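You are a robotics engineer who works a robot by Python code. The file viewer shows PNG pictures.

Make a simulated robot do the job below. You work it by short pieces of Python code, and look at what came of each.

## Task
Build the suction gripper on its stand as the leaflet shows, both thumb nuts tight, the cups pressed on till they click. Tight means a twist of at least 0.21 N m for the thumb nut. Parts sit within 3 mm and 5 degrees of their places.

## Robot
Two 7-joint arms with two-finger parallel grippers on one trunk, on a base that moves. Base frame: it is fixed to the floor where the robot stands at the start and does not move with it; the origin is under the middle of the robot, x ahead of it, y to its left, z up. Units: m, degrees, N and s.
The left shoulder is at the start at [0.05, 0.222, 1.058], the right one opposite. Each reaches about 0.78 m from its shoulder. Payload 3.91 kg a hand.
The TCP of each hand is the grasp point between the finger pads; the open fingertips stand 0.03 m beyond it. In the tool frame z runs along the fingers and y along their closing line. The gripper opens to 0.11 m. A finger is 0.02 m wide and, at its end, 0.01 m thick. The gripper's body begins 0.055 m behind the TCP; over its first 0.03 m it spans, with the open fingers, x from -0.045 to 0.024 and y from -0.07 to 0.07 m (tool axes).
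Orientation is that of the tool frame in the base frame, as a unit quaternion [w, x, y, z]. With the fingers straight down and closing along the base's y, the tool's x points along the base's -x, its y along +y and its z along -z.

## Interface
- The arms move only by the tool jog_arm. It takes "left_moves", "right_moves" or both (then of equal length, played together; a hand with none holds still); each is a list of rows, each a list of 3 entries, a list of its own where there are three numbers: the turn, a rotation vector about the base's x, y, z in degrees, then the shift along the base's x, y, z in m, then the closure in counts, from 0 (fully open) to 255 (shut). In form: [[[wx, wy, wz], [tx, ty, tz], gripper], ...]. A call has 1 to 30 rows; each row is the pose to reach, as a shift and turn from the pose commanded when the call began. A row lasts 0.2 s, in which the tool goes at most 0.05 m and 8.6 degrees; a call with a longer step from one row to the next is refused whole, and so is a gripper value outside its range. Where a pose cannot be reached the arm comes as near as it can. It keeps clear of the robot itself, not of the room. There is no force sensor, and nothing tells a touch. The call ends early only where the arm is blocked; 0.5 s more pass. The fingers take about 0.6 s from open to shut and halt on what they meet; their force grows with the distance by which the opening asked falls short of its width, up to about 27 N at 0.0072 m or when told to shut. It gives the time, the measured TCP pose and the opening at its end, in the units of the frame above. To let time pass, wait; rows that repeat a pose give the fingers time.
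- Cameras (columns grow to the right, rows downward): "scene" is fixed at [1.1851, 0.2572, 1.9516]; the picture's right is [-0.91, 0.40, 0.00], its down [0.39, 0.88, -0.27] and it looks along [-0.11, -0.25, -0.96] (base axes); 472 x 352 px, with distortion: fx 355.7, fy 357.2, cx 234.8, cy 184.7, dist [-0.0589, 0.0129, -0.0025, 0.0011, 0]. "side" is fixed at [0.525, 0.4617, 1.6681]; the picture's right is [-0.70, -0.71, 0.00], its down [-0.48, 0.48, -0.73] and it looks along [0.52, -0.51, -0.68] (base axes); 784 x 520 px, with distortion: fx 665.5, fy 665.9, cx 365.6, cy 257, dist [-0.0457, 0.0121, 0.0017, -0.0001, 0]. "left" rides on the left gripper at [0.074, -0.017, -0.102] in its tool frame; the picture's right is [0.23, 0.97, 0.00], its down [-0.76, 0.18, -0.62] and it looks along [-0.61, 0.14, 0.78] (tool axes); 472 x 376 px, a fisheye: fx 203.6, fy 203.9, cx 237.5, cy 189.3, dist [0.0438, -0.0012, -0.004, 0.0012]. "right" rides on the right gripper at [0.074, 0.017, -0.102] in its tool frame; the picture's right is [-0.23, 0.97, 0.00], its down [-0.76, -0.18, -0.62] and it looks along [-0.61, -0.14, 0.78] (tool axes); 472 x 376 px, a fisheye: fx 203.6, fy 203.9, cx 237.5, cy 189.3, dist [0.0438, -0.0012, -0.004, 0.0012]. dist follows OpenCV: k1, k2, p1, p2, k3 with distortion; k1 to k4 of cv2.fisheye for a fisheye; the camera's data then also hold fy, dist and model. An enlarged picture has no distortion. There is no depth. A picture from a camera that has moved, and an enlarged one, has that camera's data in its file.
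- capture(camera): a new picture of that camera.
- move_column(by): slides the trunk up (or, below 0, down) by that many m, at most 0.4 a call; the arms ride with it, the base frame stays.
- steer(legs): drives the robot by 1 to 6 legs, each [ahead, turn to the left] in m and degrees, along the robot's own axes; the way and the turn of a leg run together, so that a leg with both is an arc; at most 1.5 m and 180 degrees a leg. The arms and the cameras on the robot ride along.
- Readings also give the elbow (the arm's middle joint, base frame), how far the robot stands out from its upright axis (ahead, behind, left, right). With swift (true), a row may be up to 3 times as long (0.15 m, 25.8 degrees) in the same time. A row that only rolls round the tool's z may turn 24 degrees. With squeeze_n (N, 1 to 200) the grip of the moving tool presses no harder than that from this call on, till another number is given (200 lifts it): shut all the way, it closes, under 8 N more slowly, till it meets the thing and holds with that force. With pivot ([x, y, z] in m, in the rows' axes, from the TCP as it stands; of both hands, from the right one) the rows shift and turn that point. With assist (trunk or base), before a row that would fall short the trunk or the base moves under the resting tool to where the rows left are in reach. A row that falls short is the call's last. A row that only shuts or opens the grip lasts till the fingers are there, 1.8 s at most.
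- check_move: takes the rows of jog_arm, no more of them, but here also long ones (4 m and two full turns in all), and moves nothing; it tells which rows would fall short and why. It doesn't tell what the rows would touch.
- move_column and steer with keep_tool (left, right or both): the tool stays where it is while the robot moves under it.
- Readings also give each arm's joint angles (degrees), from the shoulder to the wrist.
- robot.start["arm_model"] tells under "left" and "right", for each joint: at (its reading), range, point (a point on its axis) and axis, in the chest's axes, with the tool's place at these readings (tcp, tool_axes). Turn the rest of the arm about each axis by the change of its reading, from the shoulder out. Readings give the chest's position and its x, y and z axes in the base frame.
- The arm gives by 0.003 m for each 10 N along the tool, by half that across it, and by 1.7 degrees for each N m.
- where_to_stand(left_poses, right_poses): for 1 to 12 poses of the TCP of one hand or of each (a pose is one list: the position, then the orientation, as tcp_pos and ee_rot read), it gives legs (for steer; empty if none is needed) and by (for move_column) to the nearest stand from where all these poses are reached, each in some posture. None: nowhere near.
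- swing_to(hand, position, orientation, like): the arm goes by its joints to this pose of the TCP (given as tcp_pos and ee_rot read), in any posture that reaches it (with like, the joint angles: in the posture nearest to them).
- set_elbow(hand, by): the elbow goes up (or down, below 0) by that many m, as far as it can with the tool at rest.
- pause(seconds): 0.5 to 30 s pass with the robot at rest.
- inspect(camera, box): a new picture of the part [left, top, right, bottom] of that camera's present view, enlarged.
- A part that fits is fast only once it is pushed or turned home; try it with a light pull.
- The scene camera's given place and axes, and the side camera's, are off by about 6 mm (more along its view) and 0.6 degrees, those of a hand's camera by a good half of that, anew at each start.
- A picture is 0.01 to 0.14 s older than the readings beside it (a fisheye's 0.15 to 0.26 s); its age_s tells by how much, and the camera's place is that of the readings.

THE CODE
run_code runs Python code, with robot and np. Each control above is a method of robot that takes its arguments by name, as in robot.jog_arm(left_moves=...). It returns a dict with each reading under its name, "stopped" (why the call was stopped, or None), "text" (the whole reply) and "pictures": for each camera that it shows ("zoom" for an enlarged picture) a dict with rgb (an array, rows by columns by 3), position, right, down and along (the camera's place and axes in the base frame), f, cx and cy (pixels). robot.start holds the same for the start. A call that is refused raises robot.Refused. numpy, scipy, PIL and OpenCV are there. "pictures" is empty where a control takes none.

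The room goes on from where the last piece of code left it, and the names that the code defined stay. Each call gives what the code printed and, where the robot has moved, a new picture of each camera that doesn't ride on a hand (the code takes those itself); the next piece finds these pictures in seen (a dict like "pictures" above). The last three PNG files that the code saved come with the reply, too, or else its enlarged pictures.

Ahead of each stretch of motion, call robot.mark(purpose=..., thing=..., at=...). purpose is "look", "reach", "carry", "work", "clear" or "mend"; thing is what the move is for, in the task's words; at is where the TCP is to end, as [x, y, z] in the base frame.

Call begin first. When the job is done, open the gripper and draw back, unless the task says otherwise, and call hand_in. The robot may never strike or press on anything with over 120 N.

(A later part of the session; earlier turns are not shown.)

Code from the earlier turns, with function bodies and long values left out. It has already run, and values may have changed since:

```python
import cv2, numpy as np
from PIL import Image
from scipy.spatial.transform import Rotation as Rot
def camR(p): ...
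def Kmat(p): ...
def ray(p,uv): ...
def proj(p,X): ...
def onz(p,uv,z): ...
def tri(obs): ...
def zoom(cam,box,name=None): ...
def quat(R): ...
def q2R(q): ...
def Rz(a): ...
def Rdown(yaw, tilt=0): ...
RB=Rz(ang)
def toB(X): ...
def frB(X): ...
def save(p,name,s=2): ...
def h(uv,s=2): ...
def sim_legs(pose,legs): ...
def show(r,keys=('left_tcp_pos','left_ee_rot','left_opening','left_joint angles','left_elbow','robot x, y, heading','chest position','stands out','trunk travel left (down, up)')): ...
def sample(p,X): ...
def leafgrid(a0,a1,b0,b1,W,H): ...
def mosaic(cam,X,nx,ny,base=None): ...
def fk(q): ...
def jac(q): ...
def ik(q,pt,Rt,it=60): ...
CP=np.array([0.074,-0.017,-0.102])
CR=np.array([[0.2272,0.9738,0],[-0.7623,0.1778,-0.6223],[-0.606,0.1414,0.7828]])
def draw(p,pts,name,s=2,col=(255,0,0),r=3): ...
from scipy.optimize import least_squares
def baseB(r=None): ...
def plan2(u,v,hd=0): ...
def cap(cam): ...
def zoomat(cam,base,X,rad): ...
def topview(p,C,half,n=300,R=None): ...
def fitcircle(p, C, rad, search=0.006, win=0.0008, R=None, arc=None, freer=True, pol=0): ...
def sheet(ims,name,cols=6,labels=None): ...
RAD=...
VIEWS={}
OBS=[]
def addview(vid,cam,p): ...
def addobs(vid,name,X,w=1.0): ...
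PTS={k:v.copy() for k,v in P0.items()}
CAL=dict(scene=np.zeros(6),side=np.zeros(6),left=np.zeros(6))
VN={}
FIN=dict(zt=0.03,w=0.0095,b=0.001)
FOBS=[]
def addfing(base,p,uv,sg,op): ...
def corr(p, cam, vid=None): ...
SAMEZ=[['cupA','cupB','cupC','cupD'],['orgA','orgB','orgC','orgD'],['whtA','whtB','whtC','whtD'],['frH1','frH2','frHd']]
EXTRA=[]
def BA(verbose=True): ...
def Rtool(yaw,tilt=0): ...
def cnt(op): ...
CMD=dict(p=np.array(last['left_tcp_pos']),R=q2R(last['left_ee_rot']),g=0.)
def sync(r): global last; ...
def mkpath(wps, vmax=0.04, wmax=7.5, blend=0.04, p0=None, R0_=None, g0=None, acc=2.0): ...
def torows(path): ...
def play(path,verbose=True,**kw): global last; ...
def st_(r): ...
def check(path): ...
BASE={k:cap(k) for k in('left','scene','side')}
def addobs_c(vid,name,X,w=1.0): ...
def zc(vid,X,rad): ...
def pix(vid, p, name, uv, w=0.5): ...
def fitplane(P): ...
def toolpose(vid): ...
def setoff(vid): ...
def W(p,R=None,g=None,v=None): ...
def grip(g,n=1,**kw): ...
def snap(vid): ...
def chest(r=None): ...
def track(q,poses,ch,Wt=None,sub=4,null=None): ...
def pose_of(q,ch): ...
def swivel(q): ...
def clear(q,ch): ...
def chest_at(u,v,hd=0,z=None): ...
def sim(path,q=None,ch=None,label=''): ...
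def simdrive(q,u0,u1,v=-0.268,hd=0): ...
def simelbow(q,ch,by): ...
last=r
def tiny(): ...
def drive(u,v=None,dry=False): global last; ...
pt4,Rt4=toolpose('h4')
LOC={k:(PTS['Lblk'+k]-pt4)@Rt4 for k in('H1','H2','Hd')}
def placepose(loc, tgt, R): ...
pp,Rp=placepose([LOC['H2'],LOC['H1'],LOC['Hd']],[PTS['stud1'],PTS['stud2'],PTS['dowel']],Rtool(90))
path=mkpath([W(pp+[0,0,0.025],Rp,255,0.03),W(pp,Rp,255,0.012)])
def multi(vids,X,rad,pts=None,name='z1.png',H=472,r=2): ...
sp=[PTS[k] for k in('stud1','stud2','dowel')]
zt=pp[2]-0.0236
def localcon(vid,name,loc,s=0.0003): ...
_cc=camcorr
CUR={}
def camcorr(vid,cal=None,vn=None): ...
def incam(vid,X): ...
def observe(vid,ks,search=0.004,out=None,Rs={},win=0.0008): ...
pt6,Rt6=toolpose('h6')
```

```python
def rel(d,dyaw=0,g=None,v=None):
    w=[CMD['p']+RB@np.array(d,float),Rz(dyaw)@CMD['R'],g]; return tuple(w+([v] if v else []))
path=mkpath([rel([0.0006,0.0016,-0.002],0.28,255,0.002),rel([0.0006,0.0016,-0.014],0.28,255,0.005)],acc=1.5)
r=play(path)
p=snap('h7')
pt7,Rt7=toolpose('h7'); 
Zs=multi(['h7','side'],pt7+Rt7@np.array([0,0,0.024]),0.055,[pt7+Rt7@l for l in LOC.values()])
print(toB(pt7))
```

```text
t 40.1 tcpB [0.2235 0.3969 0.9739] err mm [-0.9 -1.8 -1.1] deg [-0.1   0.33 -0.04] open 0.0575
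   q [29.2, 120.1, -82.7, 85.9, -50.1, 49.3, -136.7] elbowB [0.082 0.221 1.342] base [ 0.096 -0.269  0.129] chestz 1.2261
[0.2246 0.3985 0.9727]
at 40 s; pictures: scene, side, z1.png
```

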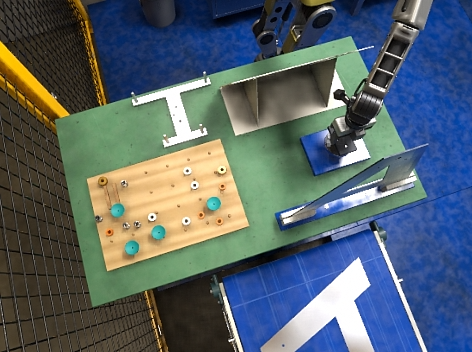

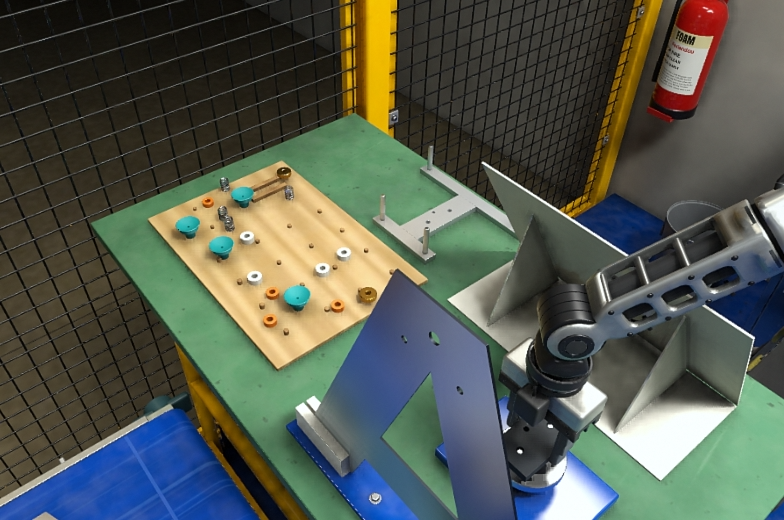

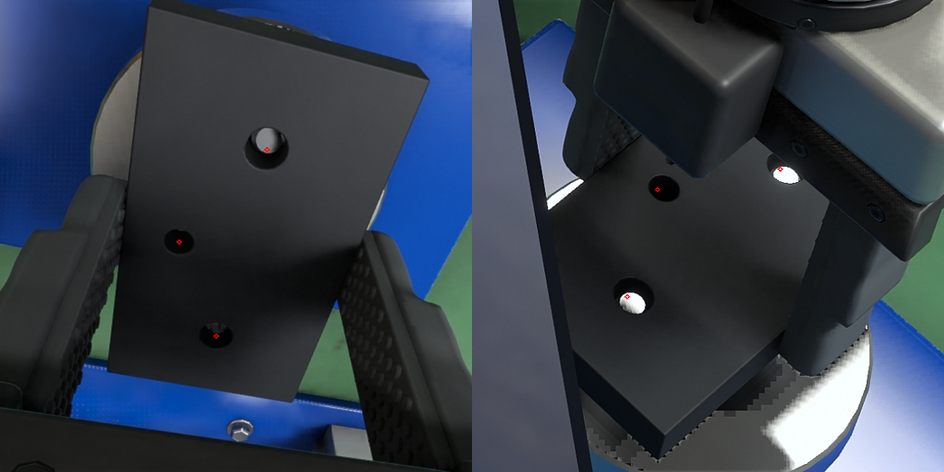

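```python
r=play(mkpath([rel([0,0,-0.0272],0,255,0.008)],acc=1.5))
robot.mark(purpose='clear',thing='black block',at=frB([0.39,0.39,1.03]).round(3).tolist())
r=grip(cnt(0.07))
p=snap('h8')
for k in('H1','H2','Hd'): PTS['Sblk'+k]=PTS['Mblk'+k]+RB@[0.0006,0.0016,-0.0412]; RAD['Sblk'+k]=RAD['blk'+k]
Zs=multi(['h8','side'],PTS['SblkHd'],0.06,[PTS['Sblk'+k] for k in LOC]+sp)
observe('h8',['stud1','stud2'],search=0.003,win=0.0004,out='z2.png')
path=mkpath([rel([0,0,0.05],0,cnt(0.07),0.025),(frB([0.39,0.39,1.03]),Rtool(90),cnt(0.07),0.04)])
sim(path); r=play(path)
robot.mark(purpose='reach',thing='frame',at=frB([0.688,0.103,0.882]).round(3).tolist())
observe('side',['SblkH1','SblkH2'],search=0.002); observe('scene',['SblkH1','SblkH2','SblkHd'],search=0.002)
save(zc('side',PTS['SblkHd'],0.07),'z3.png',1)
r=drive(0.41)
```

```text
t 41.4 tcpB [0.225  0.3979 0.9466] err mm [ 0.6 -0.8 -1.2] deg [-0.25  0.16 -0.04] open 0.0575
   q [29.5, 116.6, -85.3, 84.2, -50.0, 46.3, -137.2] elbowB [0.09  0.228 1.325] base [ 0.096 -0.269  0.129] chestz 1.2262
t 42.1 tcpB [0.2243 0.3985 0.9469] err mm [-0.1 -0.2 -0.9] deg [-0.16  0.08 -0.04] open 0.0695
   q [29.6, 116.4, -85.3, 83.9, -50.0, 46.5, -137.3] elbowB [0.09  0.228 1.325] base [ 0.096 -0.269  0.129] chestz 1.2262
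 q [  25.  100.  -40.   71.  -77.   80. -116.] sw 73 elb [0.143 0.248 1.267] minlim J2 26 leaf 0.076 A 0.120 umax 0.460 err 0.0000
t 44.2 tcpB [0.3896 0.3882 1.0306] err mm [-0.4 -1.8  0.6] deg [-0.26  0.23  0.31] open 0.0695
   q [9.5, 104.9, -33.0, 71.6, -67.9, 74.0, -117.0] elbowB [0.154 0.245 1.292] base [ 0.096 -0.269  0.129] chestz 1.2261
drive 0.314 turn 0.0 clear [0.074 0.133 0.765]
t 46.1 tcpB [0.7033 0.3865 1.029 ] err mm [ 0.8 -0.1 -0. ] deg [-0.01  0.05  0.06] open 0.0695
   q [9.6, 104.9, -33.2, 71.6, -67.8, 73.8, -117.0] elbowB [0.462 0.244 1.296] base [ 0.405 -0.272 -0.171] chestz 1.2264
at 46 s; pictures: scene, side, z1.png, z2.png, z3.png
```

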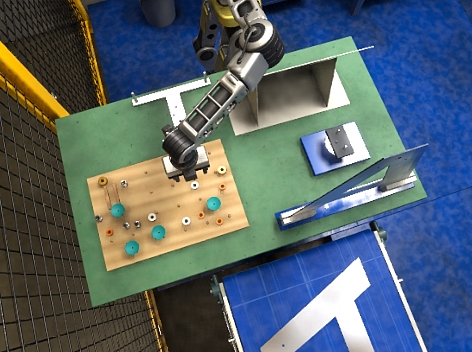

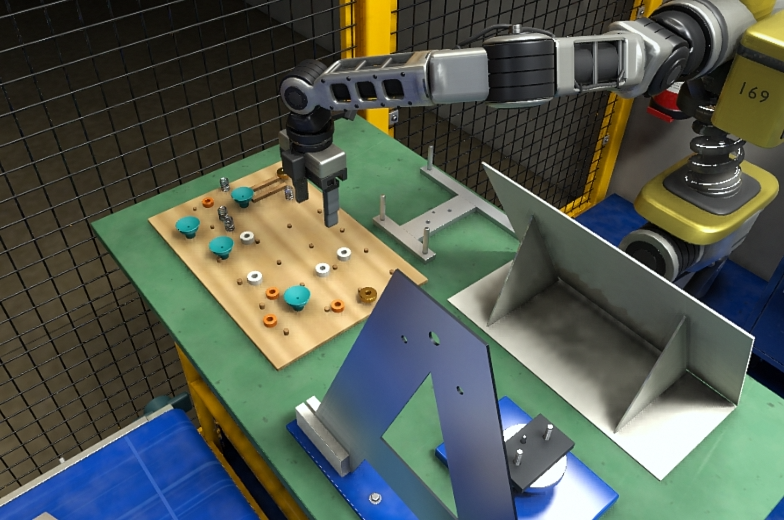

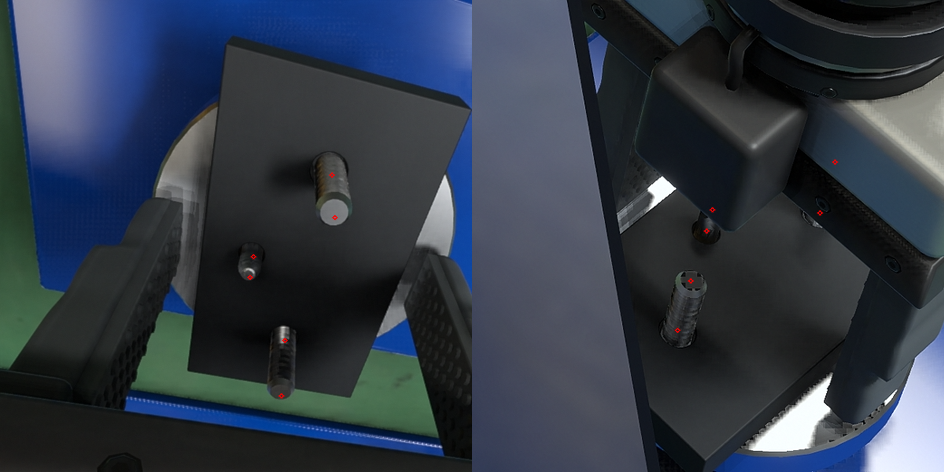

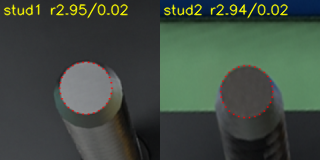

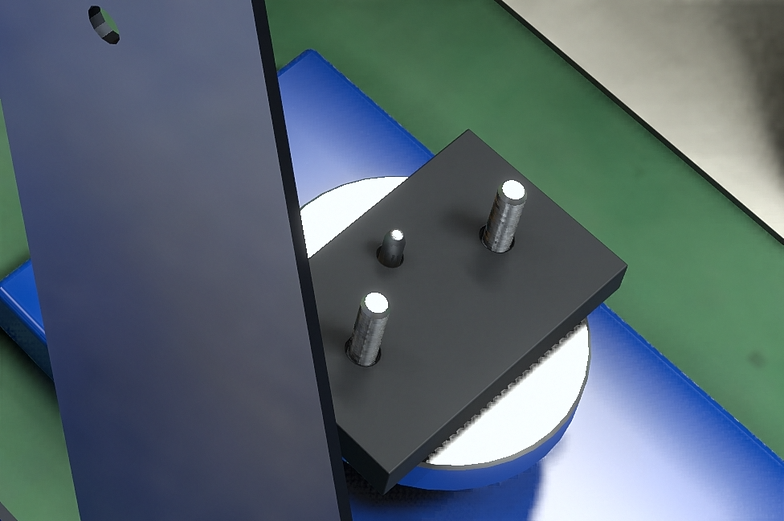

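```python
EXTRA.pop(); EXTRA.append(lambda P:np.concatenate([incam('h6',P('Mblk'+k))-incam('h4',P('Lblk'+k)) for k in('H1','H2','Hd')])/0.00015)
OBS[:]=[o for o in OBS if o[1][:4]!='Sblk']
p=snap('h9'); observe('h9',['whtC','whtD','orgD','nutB','whtB','orgB','cupD','whtA','cupA','nutA'])
BA(False)
Zs={}
C=(PTS['frH1']+PTS['frH2'])/2; print(toB(C))
Z=zc('scene',C,0.16); im=topview(Z,C,0.15,750)
for k in range(-15,16):
    x=int(374.5+k*25); L=12 if k%5 else 25
    cv2.line(im,(x,0),(x,L),(255,0,0),1); cv2.line(im,(0,x),(L,x),(255,0,0),1)
Image.fromarray(im).save('z1.png')
```

```text
reject h9 nutB 0.005332299337565809 1.995341015556702e-05
reject h9 whtB 0.004864288837569995 0.00015561386669451664
reject h9 nutA 0.004444339950496507 0.00024170750269043645
[0.6892 0.1206 0.8586]
at 46 s; pictures: z1.png
```

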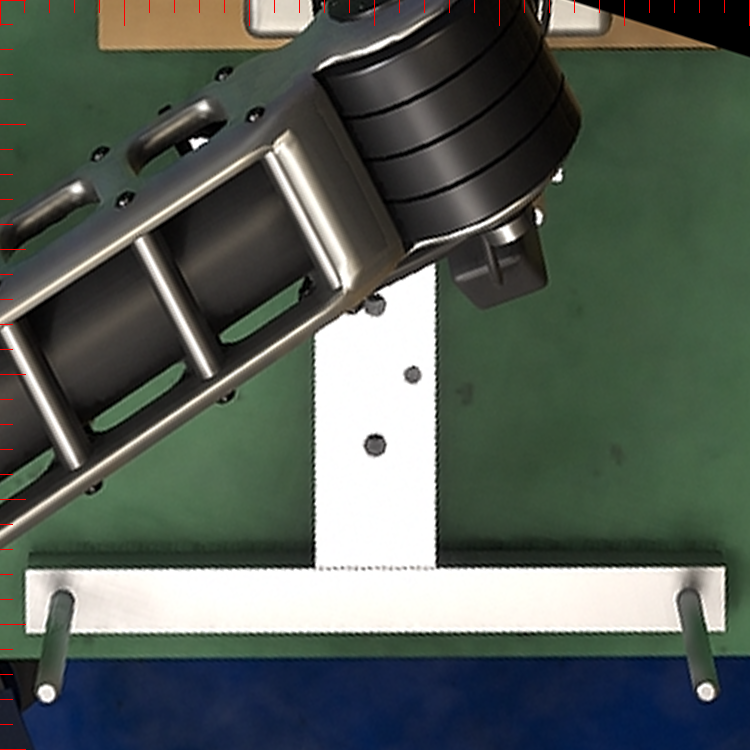

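```python
fc=(PTS['frH1']+PTS['frH2'])/2; ax_=toB(PTS['frH2'])-toB(PTS['frH1']); fyaw=np.degrees(np.arctan2(ax_[1],ax_[0])); print(fyaw)
pg=fc+RB@[0,-0.015,0.03-0.009]
path=mkpath([(pg+RB@[0,0.05,0.115],Rtool(fyaw),cnt(0.064)),(pg+[0,0,0.05],Rtool(fyaw),cnt(0.064),0.03)])
sim(path); r=play(path)
p=snap('h10'); observe('h10',['frH1','frH2','frHd'],out='z1.png'); BA()
save(p,'l.png',1.5)
print([toB(PTS[k]) for k in('frH1','frH2','frHd')])
```

```text
90.04601515666735
 q [   3.   96.  -31.  127. -103.   64.  -52.] sw 71 elb [0.475 0.25  1.248] minlim J4 17 leaf 0.051 A 0.266 umax 0.773 err 0.0001
t 48.7 tcpB [0.6881 0.1037 0.9306] err mm [-1.1 -1.9  1. ] deg [ 0.01 -0.16  0.02] open 0.0636
   q [-8.9, 99.3, -20.5, 127.5, -101.4, 61.1, -50.3] elbowB [0.482 0.249 1.262] base [ 0.405 -0.272 -0.171] chestz 1.226
scene [ -0.2  -0.9 -15. ] [-0.04  0.36 -0.03] +- [1.4 1.5 0.9] [0.07 0.06 0.04]
side [-1.5  0.9  0.4] [-0.01 -0.18  0.13] +- [1.  1.1 0.8] [0.04 0.05 0.04]
left [ 0.9 -2.1  7.2] [-0.13  0.21  0.34] +- [0.2 0.3 0.8] [0.06 0.05 0.04]
fingers {'zt': 0.02968, 'w': 0.00951, 'b': 0.00041} [0.13 0.25 0.02 0.16 0.14 0.09 0.17]
h1 13 med 0.27 max 0.37 whtC [ 0.2  0.1 -0.  -0.5 -0.4 -0.5]
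h10 3 med 0.05 max 0.06 frH1 [ 0.8  0.1 -0.4 -0.2 -0.6 -0.2]
h2 13 med 0.07 max 0.27 cupD [ 0.  -1.4  1.1  0.2  0.7 -2.3]
h4 14 med 0.06 max 0.27 cupA [ 1.4  0.2 -0.1  0.4 -1.4  0.5]
h5 7 med 0.04 max 0.18 orgD [-0.1 -0.4 -0.5 -0.7 -0.3  1.1]
h6 3 med 0.01 max 0.02 MblkH1 [ 0.5  0.1 -0.5 -0.1 -0.3 -0.3]
h8 2 med 0.02 max 0.02 stud2 [-0.   0.4  0.4  0.4  0.   0.2]
h9 7 med 0.15 max 0.34 cupD [-2.9  0.9 -0.1  0.9  2.5  0.8]
scene 36 med 0.19 max 1.08 blkC3 
side 41 med 0.09 max 0.60 blkC3 
[array([0.6888, 0.0922, 0.8592]), array([0.6888, 0.1485, 0.8592]), array([0.7038, 0.1204, 0.8592])]
at 49 s; pictures: scene, side, z1.png, l.png
```

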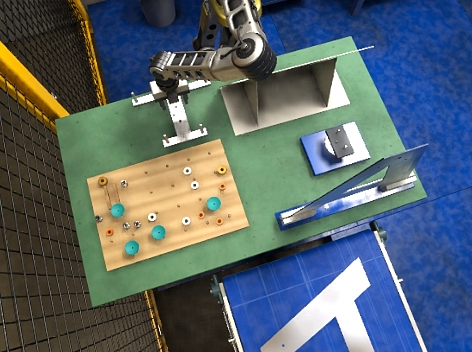

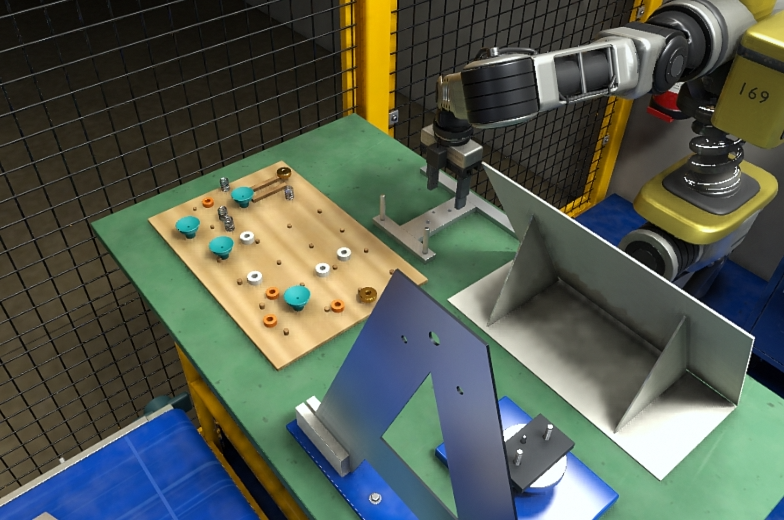

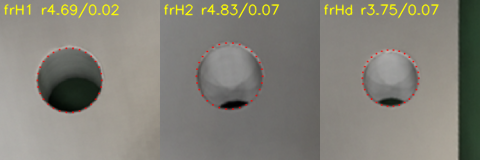

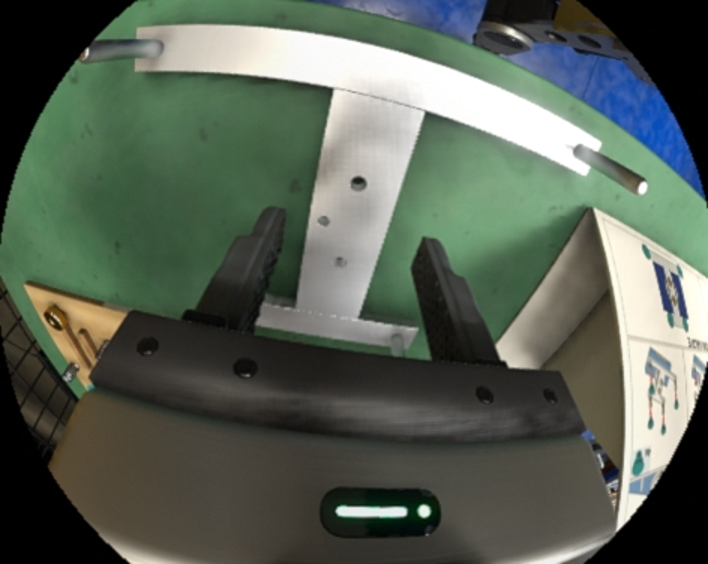

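```python
TL,TR,BR,BL=frB([[0.103,0.216,1.115],[0.522,0.216,1.115],[0.522,0.068,0.855],[0.103,0.068,0.855]])
X=leafgrid(0.68,1.04,0.08,0.72,440,560)
M=mosaic('left',X,2,3)
F1=zoom('left',[150,120,230,200]); F2=zoom('left',[250,140,330,220])
Image.fromarray(M).save('z1.png'); Image.fromarray(np.hstack([F1['rgb'],F2['rgb']])).save('z3.png')
```

```text
at 49 s; pictures: z1.png, z3.png
```

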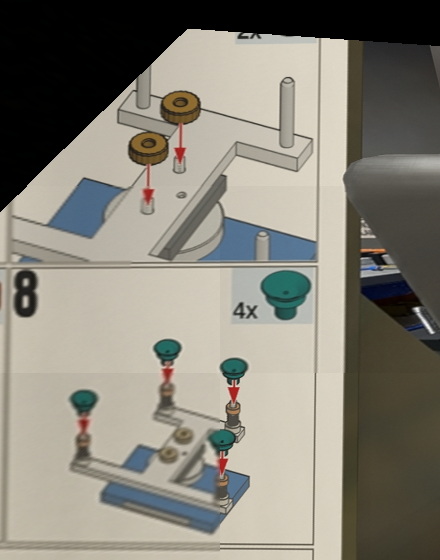

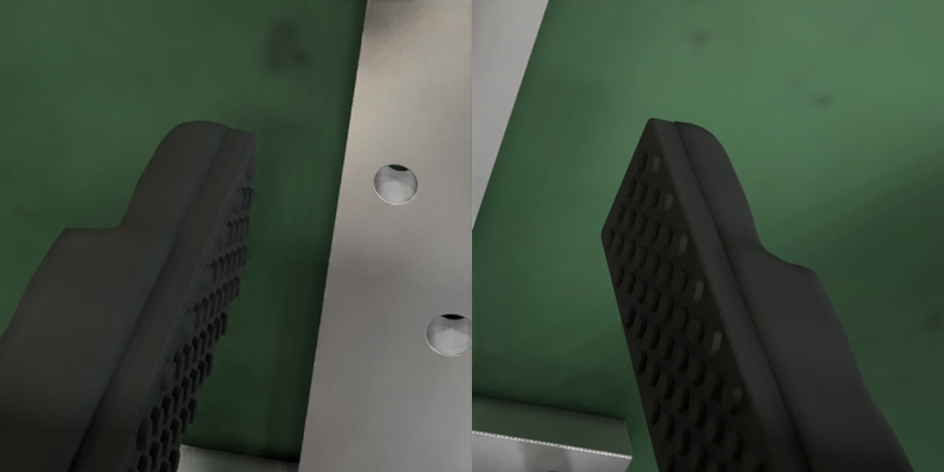

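```python
addfing(BASE['left'],F1,(254,133),(1,-1),0.0636); addfing(BASE['left'],F2,(652-472,118),(1,1),0.0636); addfing(BASE['left'],F2,(601-472,236),(-1,1),0.0636)
def BA(verbose=True):
    pn=sorted({o[1] for o in OBS}); hv=sorted({o[0] for o in OBS if VIEWS[o[0]]['cam']=='left'})
    x0=np.r_[CAL['scene'],CAL['side'],CAL['left'],FIN['zt'],FIN['w'],FIN['b'],np.concatenate([VN.get(v,np.zeros(6)) for v in hv]),np.concatenate([PTS[k] for k in pn])]
    vids=sorted({o[0] for o in OBS}); vi=np.array([vids.index(o[0]) for o in OBS]); pi=np.array([pn.index(o[1]) for o in OBS]); dd=np.array([o[2] for o in OBS]); ww=np.array([o[3] for o in OBS])
    sig=np.array([dict(scene=1.5e-4,side=1.2e-4,left=6e-4)[VIEWS[o[0]]['cam']] for o in OBS])/ww
    e1=np.cross(dd,[1,0.3,0.]); e1/=np.linalg.norm(e1,axis=1)[:,None]; e2=np.cross(dd,e1); Pp=np.array([PTS[k] for k in pn]); ix={k:i for i,k in enumerate(pn)}
    FD=np.array([o[0] for o in FOBS]); FS=np.array([o[1] for o in FOBS]); FO=np.array([o[2] for o in FOBS])
    def unpack(x):
        cal=dict(scene=x[:6],side=x[6:12],left=x[12:18]); vn={v:x[21+6*i:27+6*i] for i,v in enumerate(hv)}
        return cal,vn,x[21+6*len(hv):].reshape(-1,3)
    def f(x,parts=False):
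        cal,vn,P=unpack(x); cc=[camcorr(v,cal,vn) for v in vids]; pos=np.array([c[0] for c in cc])[vi]; D=np.array([c[1] for c in cc])[vi]
        d=np.einsum('nji,nj->ni',D,P[pi]-pos); L=np.linalg.norm(d,axis=1); d/=L[:,None]
        r1=np.c_[(d*e1).sum(1),(d*e2).sum(1)]; res=[(r1/sig[:,None]).ravel()]
        c=cal['left']; cp=CP+c[:3]@CR; Dl=Rot.from_rotvec(c[3:]).as_matrix()
        X=np.c_[FS[:,0]*x[19],FS[:,1]*(FO/2+x[20]),np.full(len(FO),x[18])]; t=(X-cp)@CR.T@Dl; t/=np.linalg.norm(t,axis=1)[:,None]; fr=np.cross(t,FD)/1.5e-3
        res.append(np.ravel(fr))
        for k,s in(('scene',(0.006,0.006,0.012,.008,.008,.008)),('side',(0.006,0.006,0.012,.008,.008,.008)),('left',(0.003,0.003,0.006,.005,.005,.005))): res.append(cal[k]/s)
        res.append([(x[18]-0.03)/0.0005,(x[19]-0.0095)/0.001,(x[20]-0.001)/0.0015])
        res.append((x[21:21+6*len(hv)].reshape(-1,6)/np.repeat([0.0008,0.0012],3)).ravel())
        for g in SAMEZ:
            z=np.array([P[ix[k],2] for k in g if k in ix])
            if len(z)>1: res.append((z-z.mean())/0.0001)
        for fn in EXTRA: res.append(np.atleast_1d(fn(lambda k:P[ix[k]])))
        res.append(((P-Pp)/0.05).ravel())
        if parts: return r1*L[:,None],np.array(fr)*1.5e-3
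        return np.concatenate(res)
    def ff(x):
        r=f(x); n=2*len(OBS); r[:n]=np.sign(r[:n])*np.sqrt(8*(np.sqrt(1+r[:n]**2/4)-1)); return r
    s=least_squares(ff,x0,x_scale=1e-3,max_nfev=12); cal,vn,P=unpack(s.x)
    CAL.update({k:v.copy() for k,v in cal.items()}); VN.update({k:v.copy() for k,v in vn.items()}); PTS.update({k:P[i].copy() for i,k in enumerate(pn)}); FIN.update(zt=s.x[18],w=s.x[19],b=s.x[20])
    r1,fr=f(s.x,True)
    cov=np.sqrt(np.diag(np.linalg.inv(s.jac.T@s.jac)))
    print('left',(CAL['left'][:3]*1e3).round(1),np.degrees(CAL['left'][3:]).round(2),'+-',(cov[12:15]*1e3).round(1),'fing',np.round([FIN[k]*1e3 for k in FIN],2))
    if verbose:
        for i,v in enumerate(vids):
            m=np.where(vi==i)[0]; e=np.linalg.norm(r1[m],axis=1)*1e3; print(v,len(m),'med %.2f max %.2f %s'%(np.median(e),e.max(),OBS[m[e.argmax()]][1]),(VN[v]*1e3).round(1) if v in VN else '')
BA(False); setoff('h10')
fc=(PTS['frH1']+PTS['frH2'])/2; ax_=toB(PTS['frH2'])-toB(PTS['frH1']); fyaw=np.degrees(np.arctan2(ax_[1],ax_[0])); print(toB(fc),fyaw)
pg=fc+RB@[0,-0.015,0.03-0.0085]
r=play(mkpath([W(pg,Rtool(fyaw),cnt(0.060),0.014)]))
r=grip(255)
p=snap('h11'); Zs=multi(['h11','side'],fc,0.06)
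```

```text
left [ 1.  -2.2  6.6] [-0.15  0.18  0.32] +- [0.2 0.4 0.9] fing [29.96  9.6   0.75]
off mm [ 0.2  0.4 -0.9] [-0.17  0.18 -0.05]
[0.6888 0.12   0.8597] 90.03886947957263
t 50.3 tcpB [0.6886 0.1025 0.8815] err mm [-0.4 -3.   1.2] deg [ 0.25 -0.26  0.07] open 0.0598
   q [-11.7, 85.8, -19.9, 122.9, -112.2, 66.3, -51.8] elbowB [0.472 0.25  1.196] base [ 0.405 -0.272 -0.171] chestz 1.226
t 51.2 tcpB [0.6889 0.1031 0.8814] err mm [-0.1 -2.4  1.1] deg [-0.07 -0.28  0.07] open 0.0478
   q [-11.8, 86.1, -19.9, 122.6, -111.5, 65.8, -52.4] elbowB [0.469 0.249 1.194] base [ 0.405 -0.272 -0.171] chestz 1.226
at 51 s; pictures: scene, side, z1.png
```

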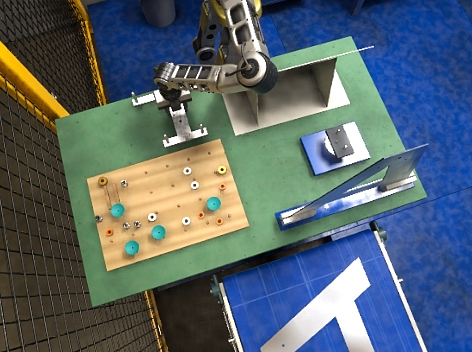

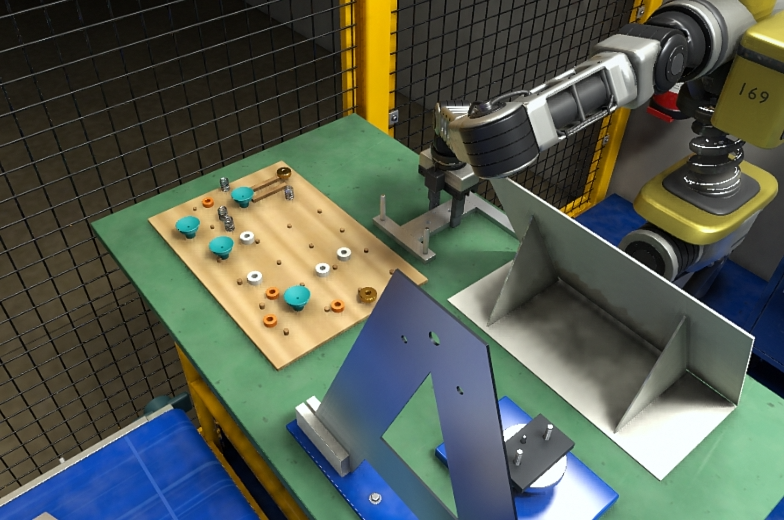

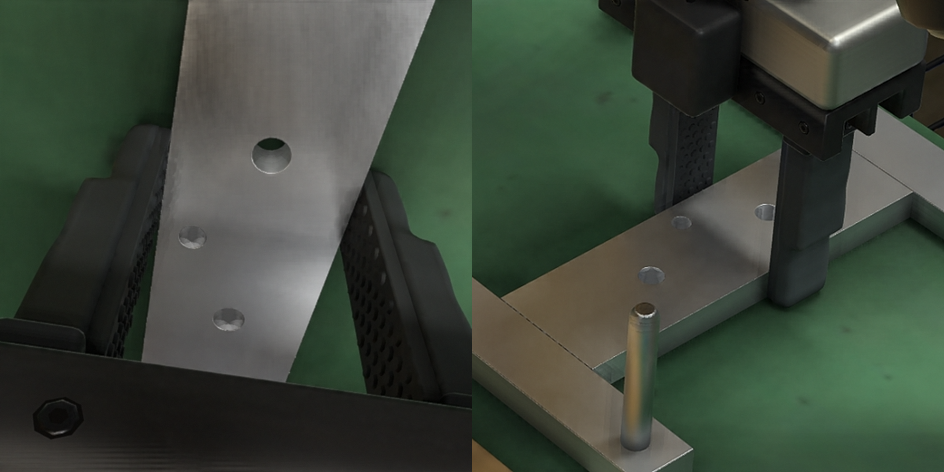

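```python
robot.mark(purpose='carry',thing='frame',at=frB([0.223,0.384,0.956]).round(3).tolist())
path=mkpath([rel([0,0,0.02],0,255,0.012),(frB([0.715,0.16,1.01]),None,255,0.03),(frB([0.70,0.37,1.035]),None,255,0.035)],acc=2.5)
q1=sim(path); simdrive(q1,0.405,0.15,-0.272)
c=[clear(x,chest()) for x in track(np.radians(last['left_joint angles']),path,chest(),[4,4,2,2,1,1,1])]; print(np.round([x['leaf'] for x in c],3))
assert min(x['leaf'] for x in c)>=c[0]['leaf']-0.003
r=play(path)
p=snap('h12'); pt,Rt=toolpose('h12')
pt11,Rt11=toolpose('h11')
for k in('H1','H2','Hd'): PTS['Lfr'+k]=pt+Rt@(Rt11.T@(PTS['fr'+k]-pt11)); RAD['Lfr'+k]=RAD['fr'+k]*1.02
Zs=multi(['h12','side','scene'],PTS['LfrHd'],0.06,[PTS['Lfr'+k] for k in LOC])
```

```text
q [   4.  111.  -35.   77.  -61.   69. -116.] sw 54 elb [0.466 0.234 1.322] minlim J4 20 leaf 0.004 A 0.271 umax 0.783 err 0.0000
  drive leaf 0.056 A 0.152 umax 0.769
[0.004 0.012 0.03  0.058 0.084 0.105 0.119 0.12  0.118 0.117 0.121 0.134 0.145 0.145 0.145]
t 54.8 tcpB [0.7007 0.371  1.0349] err mm [ 0.7  1.  -0.1] deg [-0.23 -0.29  0.07] open 0.0478
   q [11.9, 108.0, -36.5, 76.8, -65.9, 72.1, -114.6] elbowB [0.458 0.24  1.305] base [ 0.405 -0.272 -0.171] chestz 1.226
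at 55 s; pictures: scene, side, z1.png
```

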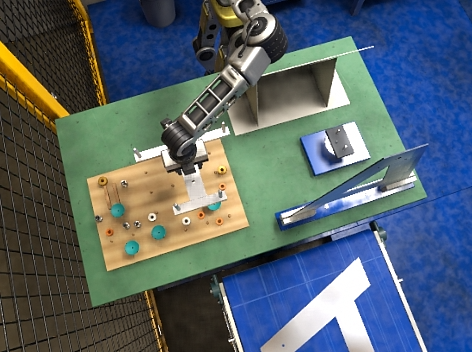

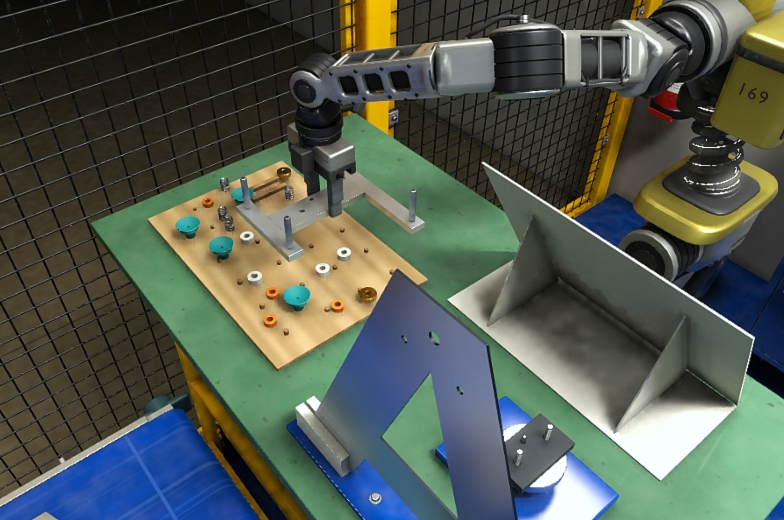

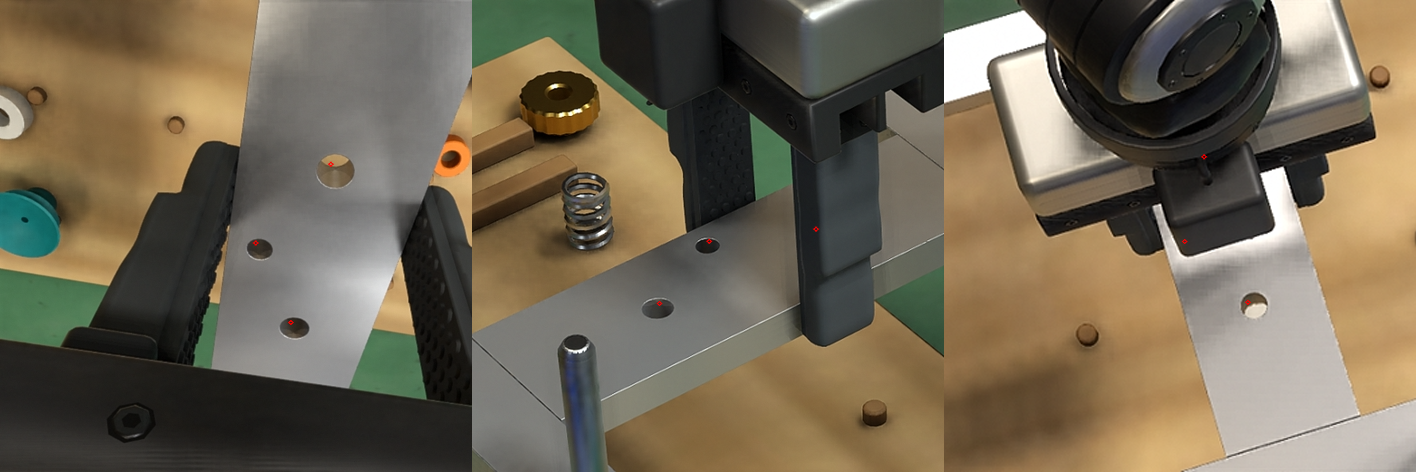

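```python
fcL=(PTS['LfrH1']+PTS['LfrH2'])/2
PL=dict(P1=(0.126,-0.090),P2=(-0.126,-0.090),P3=(0.060,0.090),P4=(-0.060,0.090))
for k,v in PL.items(): PTS['Lfr'+k]=fcL+RB@[v[0],v[1]+0.001,0.058]; RAD['Lfr'+k]=0.003
observe('h12',['LfrH1','LfrH2','LfrHd','orgD','whtA','nutB'],search=0.003); observe('side',['LfrH2','LfrHd'],search=0.003); observe('scene',['LfrH2'],search=0.003)
ims=[]
for vid,ks in(('side',['P2','P3','P4']),('scene',['P1','P2','P3','P4'])):
    for k in ks:
        z=zc(vid,PTS['Lfr'+k],0.015); C,r_,e,vis=fitcircle(z,PTS['Lfr'+k],0.003,search=0.004,win=0.0005); ims.append(cv2.resize(vis,(160,160))); TMP[vid,k]=C; print(vid,k,round(r_*1e3,2),round(e*1e3,2),((C-PTS['Lfr'+k])@RB*1e3).round(1))
sheet(ims,'z1.png',7)
```

```text
reject h12 nutB 0.005359474394369032 2.2706016768517756e-05
side P2 3.02 0.04 [-0.3  0.5  0. ]
side P3 3.09 0.06 [-2.   1.3  0. ]
side P4 3.15 0.08 [-1.9  1.   0. ]
scene P1 3.26 0.03 [-2.5  1.3  0. ]
scene P2 3.31 0.04 [-1.   0.6  0. ]
scene P3 3.31 0.06 [-1.7  1.4  0. ]
scene P4 3.3 0.06 [-1.8  1.4  0. ]
at 55 s; pictures: z1.png
```

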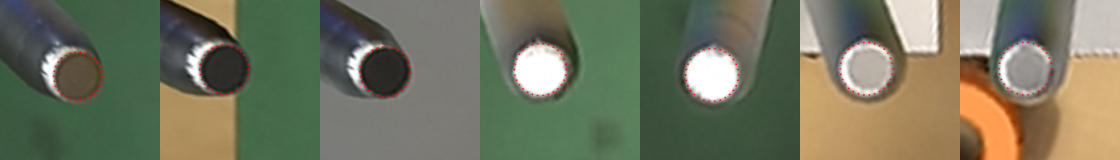

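```python
for (vid,k),C in TMP.items():
    if k in('P2','P3','P4'): addobs_c(vid,'Lfr'+k,C,0.7)
EXTRA.append(lambda P:np.array([np.linalg.norm(P('Lfr'+a)-P('Lfr'+b))-np.linalg.norm(P('fr'+a)-P('fr'+b)) for a,b in(('H1','H2'),('H1','Hd'),('H2','Hd'))])/0.00015)
RAD['nut']=0.0053
observe('h12',['nutB']); observe('h9',['nutB'])if False else None
OBS[:]=[o for o in OBS if not(o[1][:3]=='nut' and o[0] in('h4','h5'))]
BA(False)
pt,Rt=toolpose('h12'); LOC={k:(PTS['Lfr'+k]-pt)@Rt for k in('H1','H2','Hd','P2','P3','P4')}
for k in LOC: print(k,(LOC[k]*1e3).round(1),toB(PTS['Lfr'+k]))
c,n=fitplane([LOC[k] for k in('P2','P3','P4')]); print('normal in tool',n, np.degrees(np.arccos(n[2])))
tiny()
r=drive(0.15)
```

```text
left [ 1.  -2.3  6.7] [-0.16  0.19  0.33] +- [0.2 0.4 0.9] fing [29.96  9.6   0.73]
H1 [12.5  0.1 21.3] [0.7006 0.3591 1.014 ]
H2 [-43.6   0.1  21.1] [0.7006 0.4152 1.014 ]
Hd [-15.6 -15.   21.2] [0.7157 0.3872 1.0139]
P2 [ 74.2 125.4 -37. ] [0.5754 0.2974 1.0725]
P3 [-105.6  -60.1  -36.9] [0.7605 0.4776 1.0717]
P4 [-105.9   60.1  -37.2] [0.6404 0.4776 1.0719]
normal in tool [-0.0018  0.0026  1.    ] 0.17888143494856515
drive -0.255 turn 0.0 clear [0.055 0.153 0.764]
t 57.1 tcpB [0.4498 0.3714 1.0343] err mm [-0.3  0.7 -0.6] deg [-0.01  0.01 -0.02] open 0.0478
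   q [12.0, 108.1, -36.8, 77.0, -65.8, 71.9, -114.5] elbowB [0.207 0.239 1.31 ] base [ 0.159 -0.269  0.329] chestz 1.2239
at 57 s; pictures: scene, side, t.png
```

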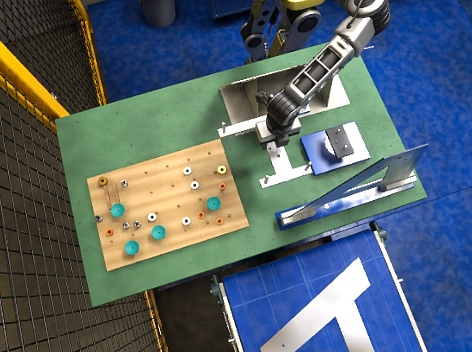

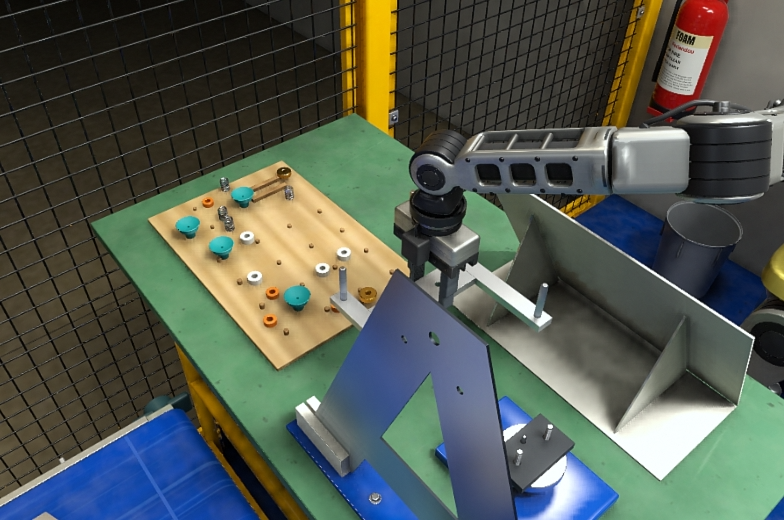

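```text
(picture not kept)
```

```python
def refine(vid,held={},static=(),search=0.003,out=None,extra=()):
    # true tool pose at this rest from held points seen by fixed cameras and fixed points seen by the hand camera
    VN.pop(vid,None); p0,R0_=toolpose(vid); rays=[]; ims=[];lab=[]; v=VIEWS[vid]; pos0,D0=camcorr(vid)
    for k,(loc,rad,cams) in held.items():
        X=p0+R0_@loc
        for cam in cams:
            z=zc(cam,X,rad+0.012); C,r_,e,vis=fitcircle(z,X,rad,search=search,win=0.0006); ims.append(vis); lab.append('%s %.2f/%.2f'%(k,r_*1e3,e*1e3))
            if e<0.00015 and abs(r_/rad-1)<0.12: d=C-z['position']; rays.append(('h',k+cam,loc,z['position'],d/np.linalg.norm(d),0.00015 if cam=='side' else 0.00025))
    for k in static:
        rad=RAD.get(k,RAD.get(k[:3])); X=PTS[k]
        try: z=zc(vid,X,rad+0.012); C,r_,e,vis=fitcircle(z,X,rad,search=search,win=0.0005 if rad<0.004 else 0.0008)
        except Exception: continue
        ims.append(vis); lab.append('%s %.2f/%.2f'%(k,r_*1e3,e*1e3))
        if e<0.00015 and abs(r_/rad-1)<0.12: d=C-pos0; rays.append(('s',k,X,None,d/np.linalg.norm(d),0.00015+0.0004*np.linalg.norm(d)))
    rays+=list(extra)
    def f(x,raw=False):
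        D=Rot.from_rotvec(x[3:]).as_matrix(); res=[]
        for t,k,a,o,d,s in rays:
            if t=='h': X=v['pos']+x[:3]+D@(p0+R0_@a-v['pos']); res.append(np.cross(X-o,d)/s)
            else: res.append(np.cross(a-(pos0+x[:3]),D@d)/s)
        if raw: return {r[1]:round(float(np.linalg.norm(e)*r[5]*1e3),2) for r,e in zip(rays,res)}
        return np.concatenate(res+[x/np.repeat([0.0009,0.0012],3)])
    s=least_squares(f,np.zeros(6),x_scale=1e-3,loss='soft_l1',f_scale=2.5); VN[vid]=s.x
    print('refine',(s.x[:3]@RB*1e3).round(1),np.degrees(s.x[3:]@RB).round(2),f(s.x,True))
    if out and ims: sheet([cv2.resize(i,(130,130),interpolation=cv2.INTER_AREA) for i in ims],out,min(9,len(ims)),lab)
    return toolpose(vid)
sp=[PTS[k] for k in('stud1','stud2','dowel')]; print([toB(x) for x in sp])
pp,Rp=placepose([LOC['H1'],LOC['H2'],LOC['Hd']],sp,Rtool(90)); pp[2]=sp[0][2]+0.0332+0.006; print(toB(pp))
path=mkpath([W(pp+[0,0,0.025],Rp,255,0.03),W(pp,Rp,255,0.012)],acc=2.5)
sim(path); r=play(path)
p=snap('h13')
pt,Rt=refine('h13',dict(H2=(LOC['H2'],0.0047,['side','scene']),Hd=(LOC['Hd'],0.0036,['side']),P2=(LOC['P2'],0.0031,['side']),P3=(LOC['P3'],0.0033,['scene']),P4=(LOC['P4'],0.0032,['side','scene'])),out='z2.png')
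for k,x in zip(('H1','H2','Hd'),sp): print(k,((pt+Rt@LOC[k]-x)@RB*1e3).round(2))
print(np.degrees(Rot.from_matrix(Rt@Rp.T).as_rotvec()@RB))
Zs=multi(['h13','side'],np.mean(sp[:2],0)+[0,0,0.01],0.058,[pt+Rt@LOC[k] for k in('H1','H2','Hd')]+sp)
```

```text
[array([0.2234, 0.371 , 0.946 ]), array([0.2233, 0.4271, 0.946 ]), array([0.2382, 0.399 , 0.9323])]
place turn 0.12 res mm [[-0.09, -0.08], [-0.04, -0.02], [0.13, 0.1]]
[0.2234 0.3835 0.9852]
 q [  27.  129.  -91.   93.  -40.   43. -150.] sw 26 elb [0.13  0.198 1.376] minlim J2 16 leaf 0.058 A 0.136 umax 0.514 err 0.0001
t 60.1 tcpB [0.222  0.3859 0.9857] err mm [-1.3  2.4  0.5] deg [-0.09  0.24  0.11] open 0.0478
   q [38.7, 128.7, -93.5, 92.1, -51.8, 48.7, -142.4] elbowB [0.1   0.2   1.357] base [ 0.158 -0.269  0.329] chestz 1.2262
refine [-0.3 -0.6 -0.1] [ 0.02 -0.09  0.06] {'H2side': 0.14, 'H2scene': 0.39, 'Hdside': 0.12, 'P2side': 0.23, 'P3scene': 0.15, 'P4side': 0.3, 'P4scene': 0.21}
H1 [-2.08  1.48 17.44]
H2 [-2.07  1.54 17.53]
Hd [-1.87  1.67 31.02]
[-0.1581  0.1694  0.0346]
at 60 s; pictures: scene, side, z2.png, z1.png
```

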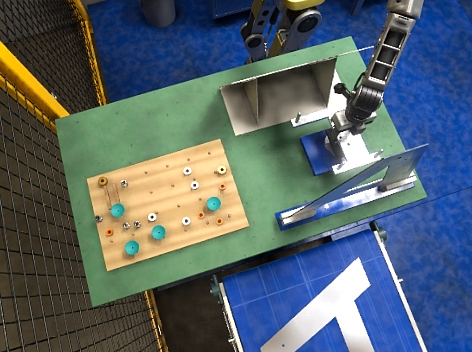

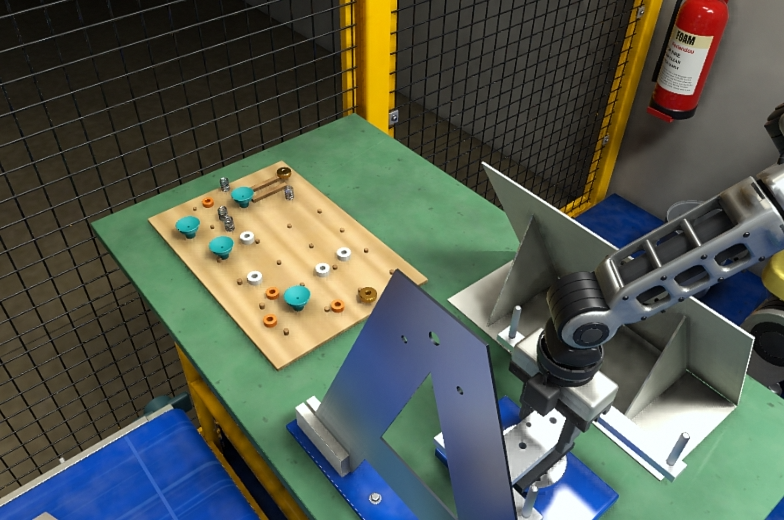

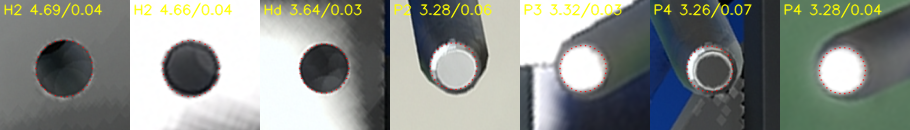

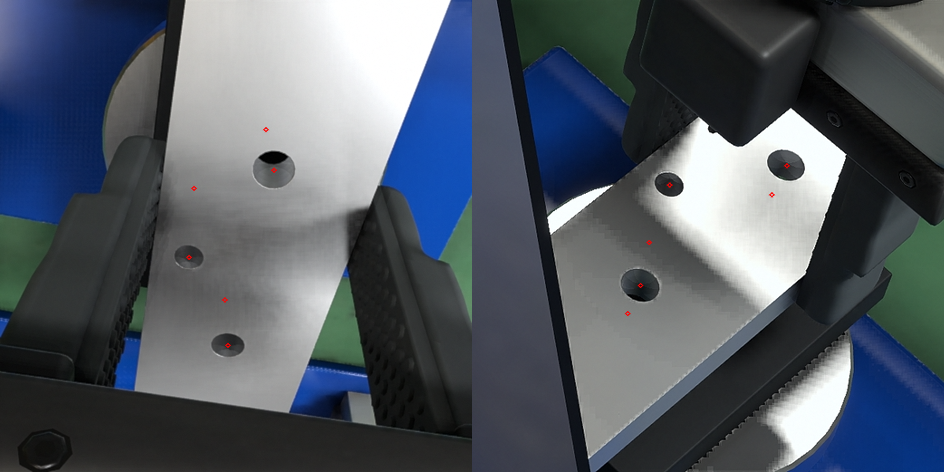

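```python
dR=Rot.from_rotvec(RB@np.radians([0.16,-0.17,-0.03])).as_matrix()
path=mkpath([(CMD['p']+RB@[0.002,-0.0015,-0.002],dR@CMD['R'],255,0.002),(CMD['p']+RB@[0.002,-0.0015,-0.013],dR@CMD['R'],255,0.005)],acc=1.5)
r=play(path)
p=snap('h14')
pt,Rt=refine('h14',dict(H2=(LOC['H2'],0.0047,['side','scene']),Hd=(LOC['Hd'],0.0036,['side']),P2=(LOC['P2'],0.0031,['side']),P3=(LOC['P3'],0.0033,['scene']),P4=(LOC['P4'],0.0032,['side','scene'])))
for k,x in zip(('H1','H2','Hd'),sp): print(k,((pt+Rt@LOC[k]-x)@RB*1e3).round(2))
Zs=multi(['h14','side'],np.mean(sp[:2],0)+[0,0,0.005],0.058,[pt+Rt@LOC[k] for k in('H1','H2','Hd')])
```

```text
t 61.8 tcpB [0.2244 0.3816 0.9722] err mm [-1.  -0.4  0. ] deg [0.09 0.1  0.14] open 0.0478
   q [38.5, 127.4, -94.7, 92.9, -52.6, 45.9, -141.2] elbowB [0.102 0.2   1.352] base [ 0.158 -0.269  0.329] chestz 1.2262
refine [-0.9 -0.6 -0.1] [-0.01 -0.07  0.04] {'H2side': 0.11, 'H2scene': 0.3, 'Hdside': 0.14, 'P2side': 0.18, 'P3scene': 0.19, 'P4side': 0.27, 'P4scene': 0.23}
H1 [ 0.66 -1.13  3.89]
H2 [ 0.6  -1.08  4.46]
Hd [ 0.83 -0.92 17.75]
at 62 s; pictures: scene, side, z1.png
```

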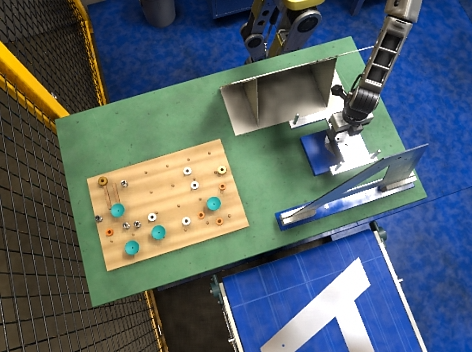

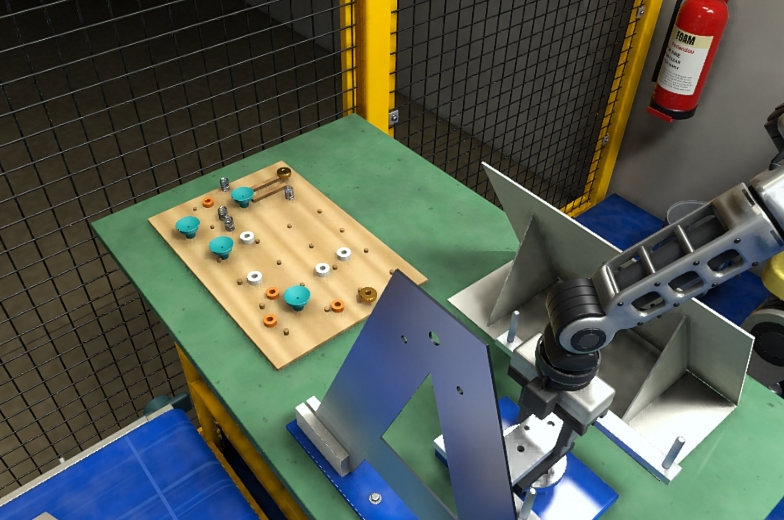

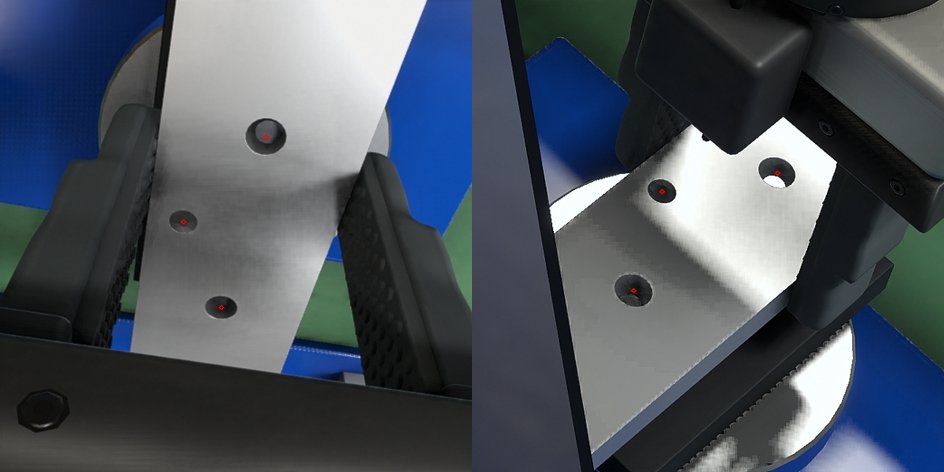

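```python
r=play(mkpath([rel([-0.0004,0.0007,-0.004],0,255,0.004),rel([-0.0004,0.0007,-0.0172],0,255,0.006)],acc=1.5))
robot.mark(purpose='clear',thing='frame',at=frB([0.31,0.37,1.05]).round(3).tolist())
r=grip(cnt(0.058))
p=snap('h15')
path=mkpath([rel([0,0,0.06],0,cnt(0.058),0.025),(frB([0.31,0.37,1.05]),Rtool(90),cnt(0.045),0.035)])
Zs=multi(['h15','side'],np.mean(sp[:2],0),0.058,name='z2.png')
sim(path); r=play(path)
Cb=frB([0.81,0.40,0.862]); g=np.linspace(-0.25,0.25,1250); gv=np.linspace(0.165,-0.165,825)
X=Cb+g[None,:,None]*RB[:,0]+gv[:,None,None]*RB[:,1]
def mosaic_c(vid,X,nx,ny):
    H,W_=X.shape[:2]; out=np.zeros((H,W_,3),np.uint8)
    for i in range(ny):
        for j in range(nx):
            sl=(slice(i*H//ny,(i+1)*H//ny),slice(j*W_//nx,(j+1)*W_//nx)); Xs=X[sl]; c=Xs.reshape(-1,3).mean(0)
            out[sl]=sample(zc(vid,c,np.linalg.norm(Xs[0,0]-c)*1.05),Xs)[0]
    return out
im=mosaic_c('scene',X,3,2)
for u in np.arange(0.6,1.06,0.05): x=int((u-0.56)/0.0004); cv2.line(im,(x,0),(x,10),(255,0,0),1); cv2.putText(im,'%.2f'%u,(x-15,22),0,0.4,(255,0,0),1)
for v in np.arange(0.25,0.56,0.05): y=int((0.565-v)/0.0004); cv2.line(im,(0,y),(10,y),(255,0,0),1); cv2.putText(im,'%.2f'%v,(12,y+4),0,0.4,(255,0,0),1)
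Image.fromarray(im).save('z3.png')
```

```text
t 63.2 tcpB [0.2246 0.3825 0.9571] err mm [-0.4 -0.2  2.1] deg [-0.01  0.34  0.3 ] open 0.0478
   q [38.9, 125.3, -96.4, 92.0, -52.8, 44.1, -141.0] elbowB [0.108 0.205 1.348] base [ 0.158 -0.269  0.329] chestz 1.2262
t 63.9 tcpB [0.2248 0.3824 0.9573] err mm [-0.1 -0.3  2.3] deg [ 0.03 -0.31  0.3 ] open 0.0577
   q [39.5, 125.4, -96.9, 91.8, -52.3, 44.1, -141.7] elbowB [0.107 0.208 1.344] base [ 0.158 -0.269  0.329] chestz 1.2263
 q [  35.  128.  -73.   94.  -58.   62. -127.] sw 48 elb [0.114 0.199 1.366] minlim J2 16 leaf 0.061 A 0.137 umax 0.380 err 0.0001
t 66.4 tcpB [0.3087 0.368  1.0515] err mm [-1.3 -2.   1.5] deg [-0.08 -0.09  0.39] open 0.0447
   q [29.2, 129.7, -71.8, 94.2, -52.1, 58.3, -130.0] elbowB [0.126 0.196 1.383] base [ 0.158 -0.269  0.329] chestz 1.2262
at 66 s; pictures: scene, side, z2.png, z3.png
```

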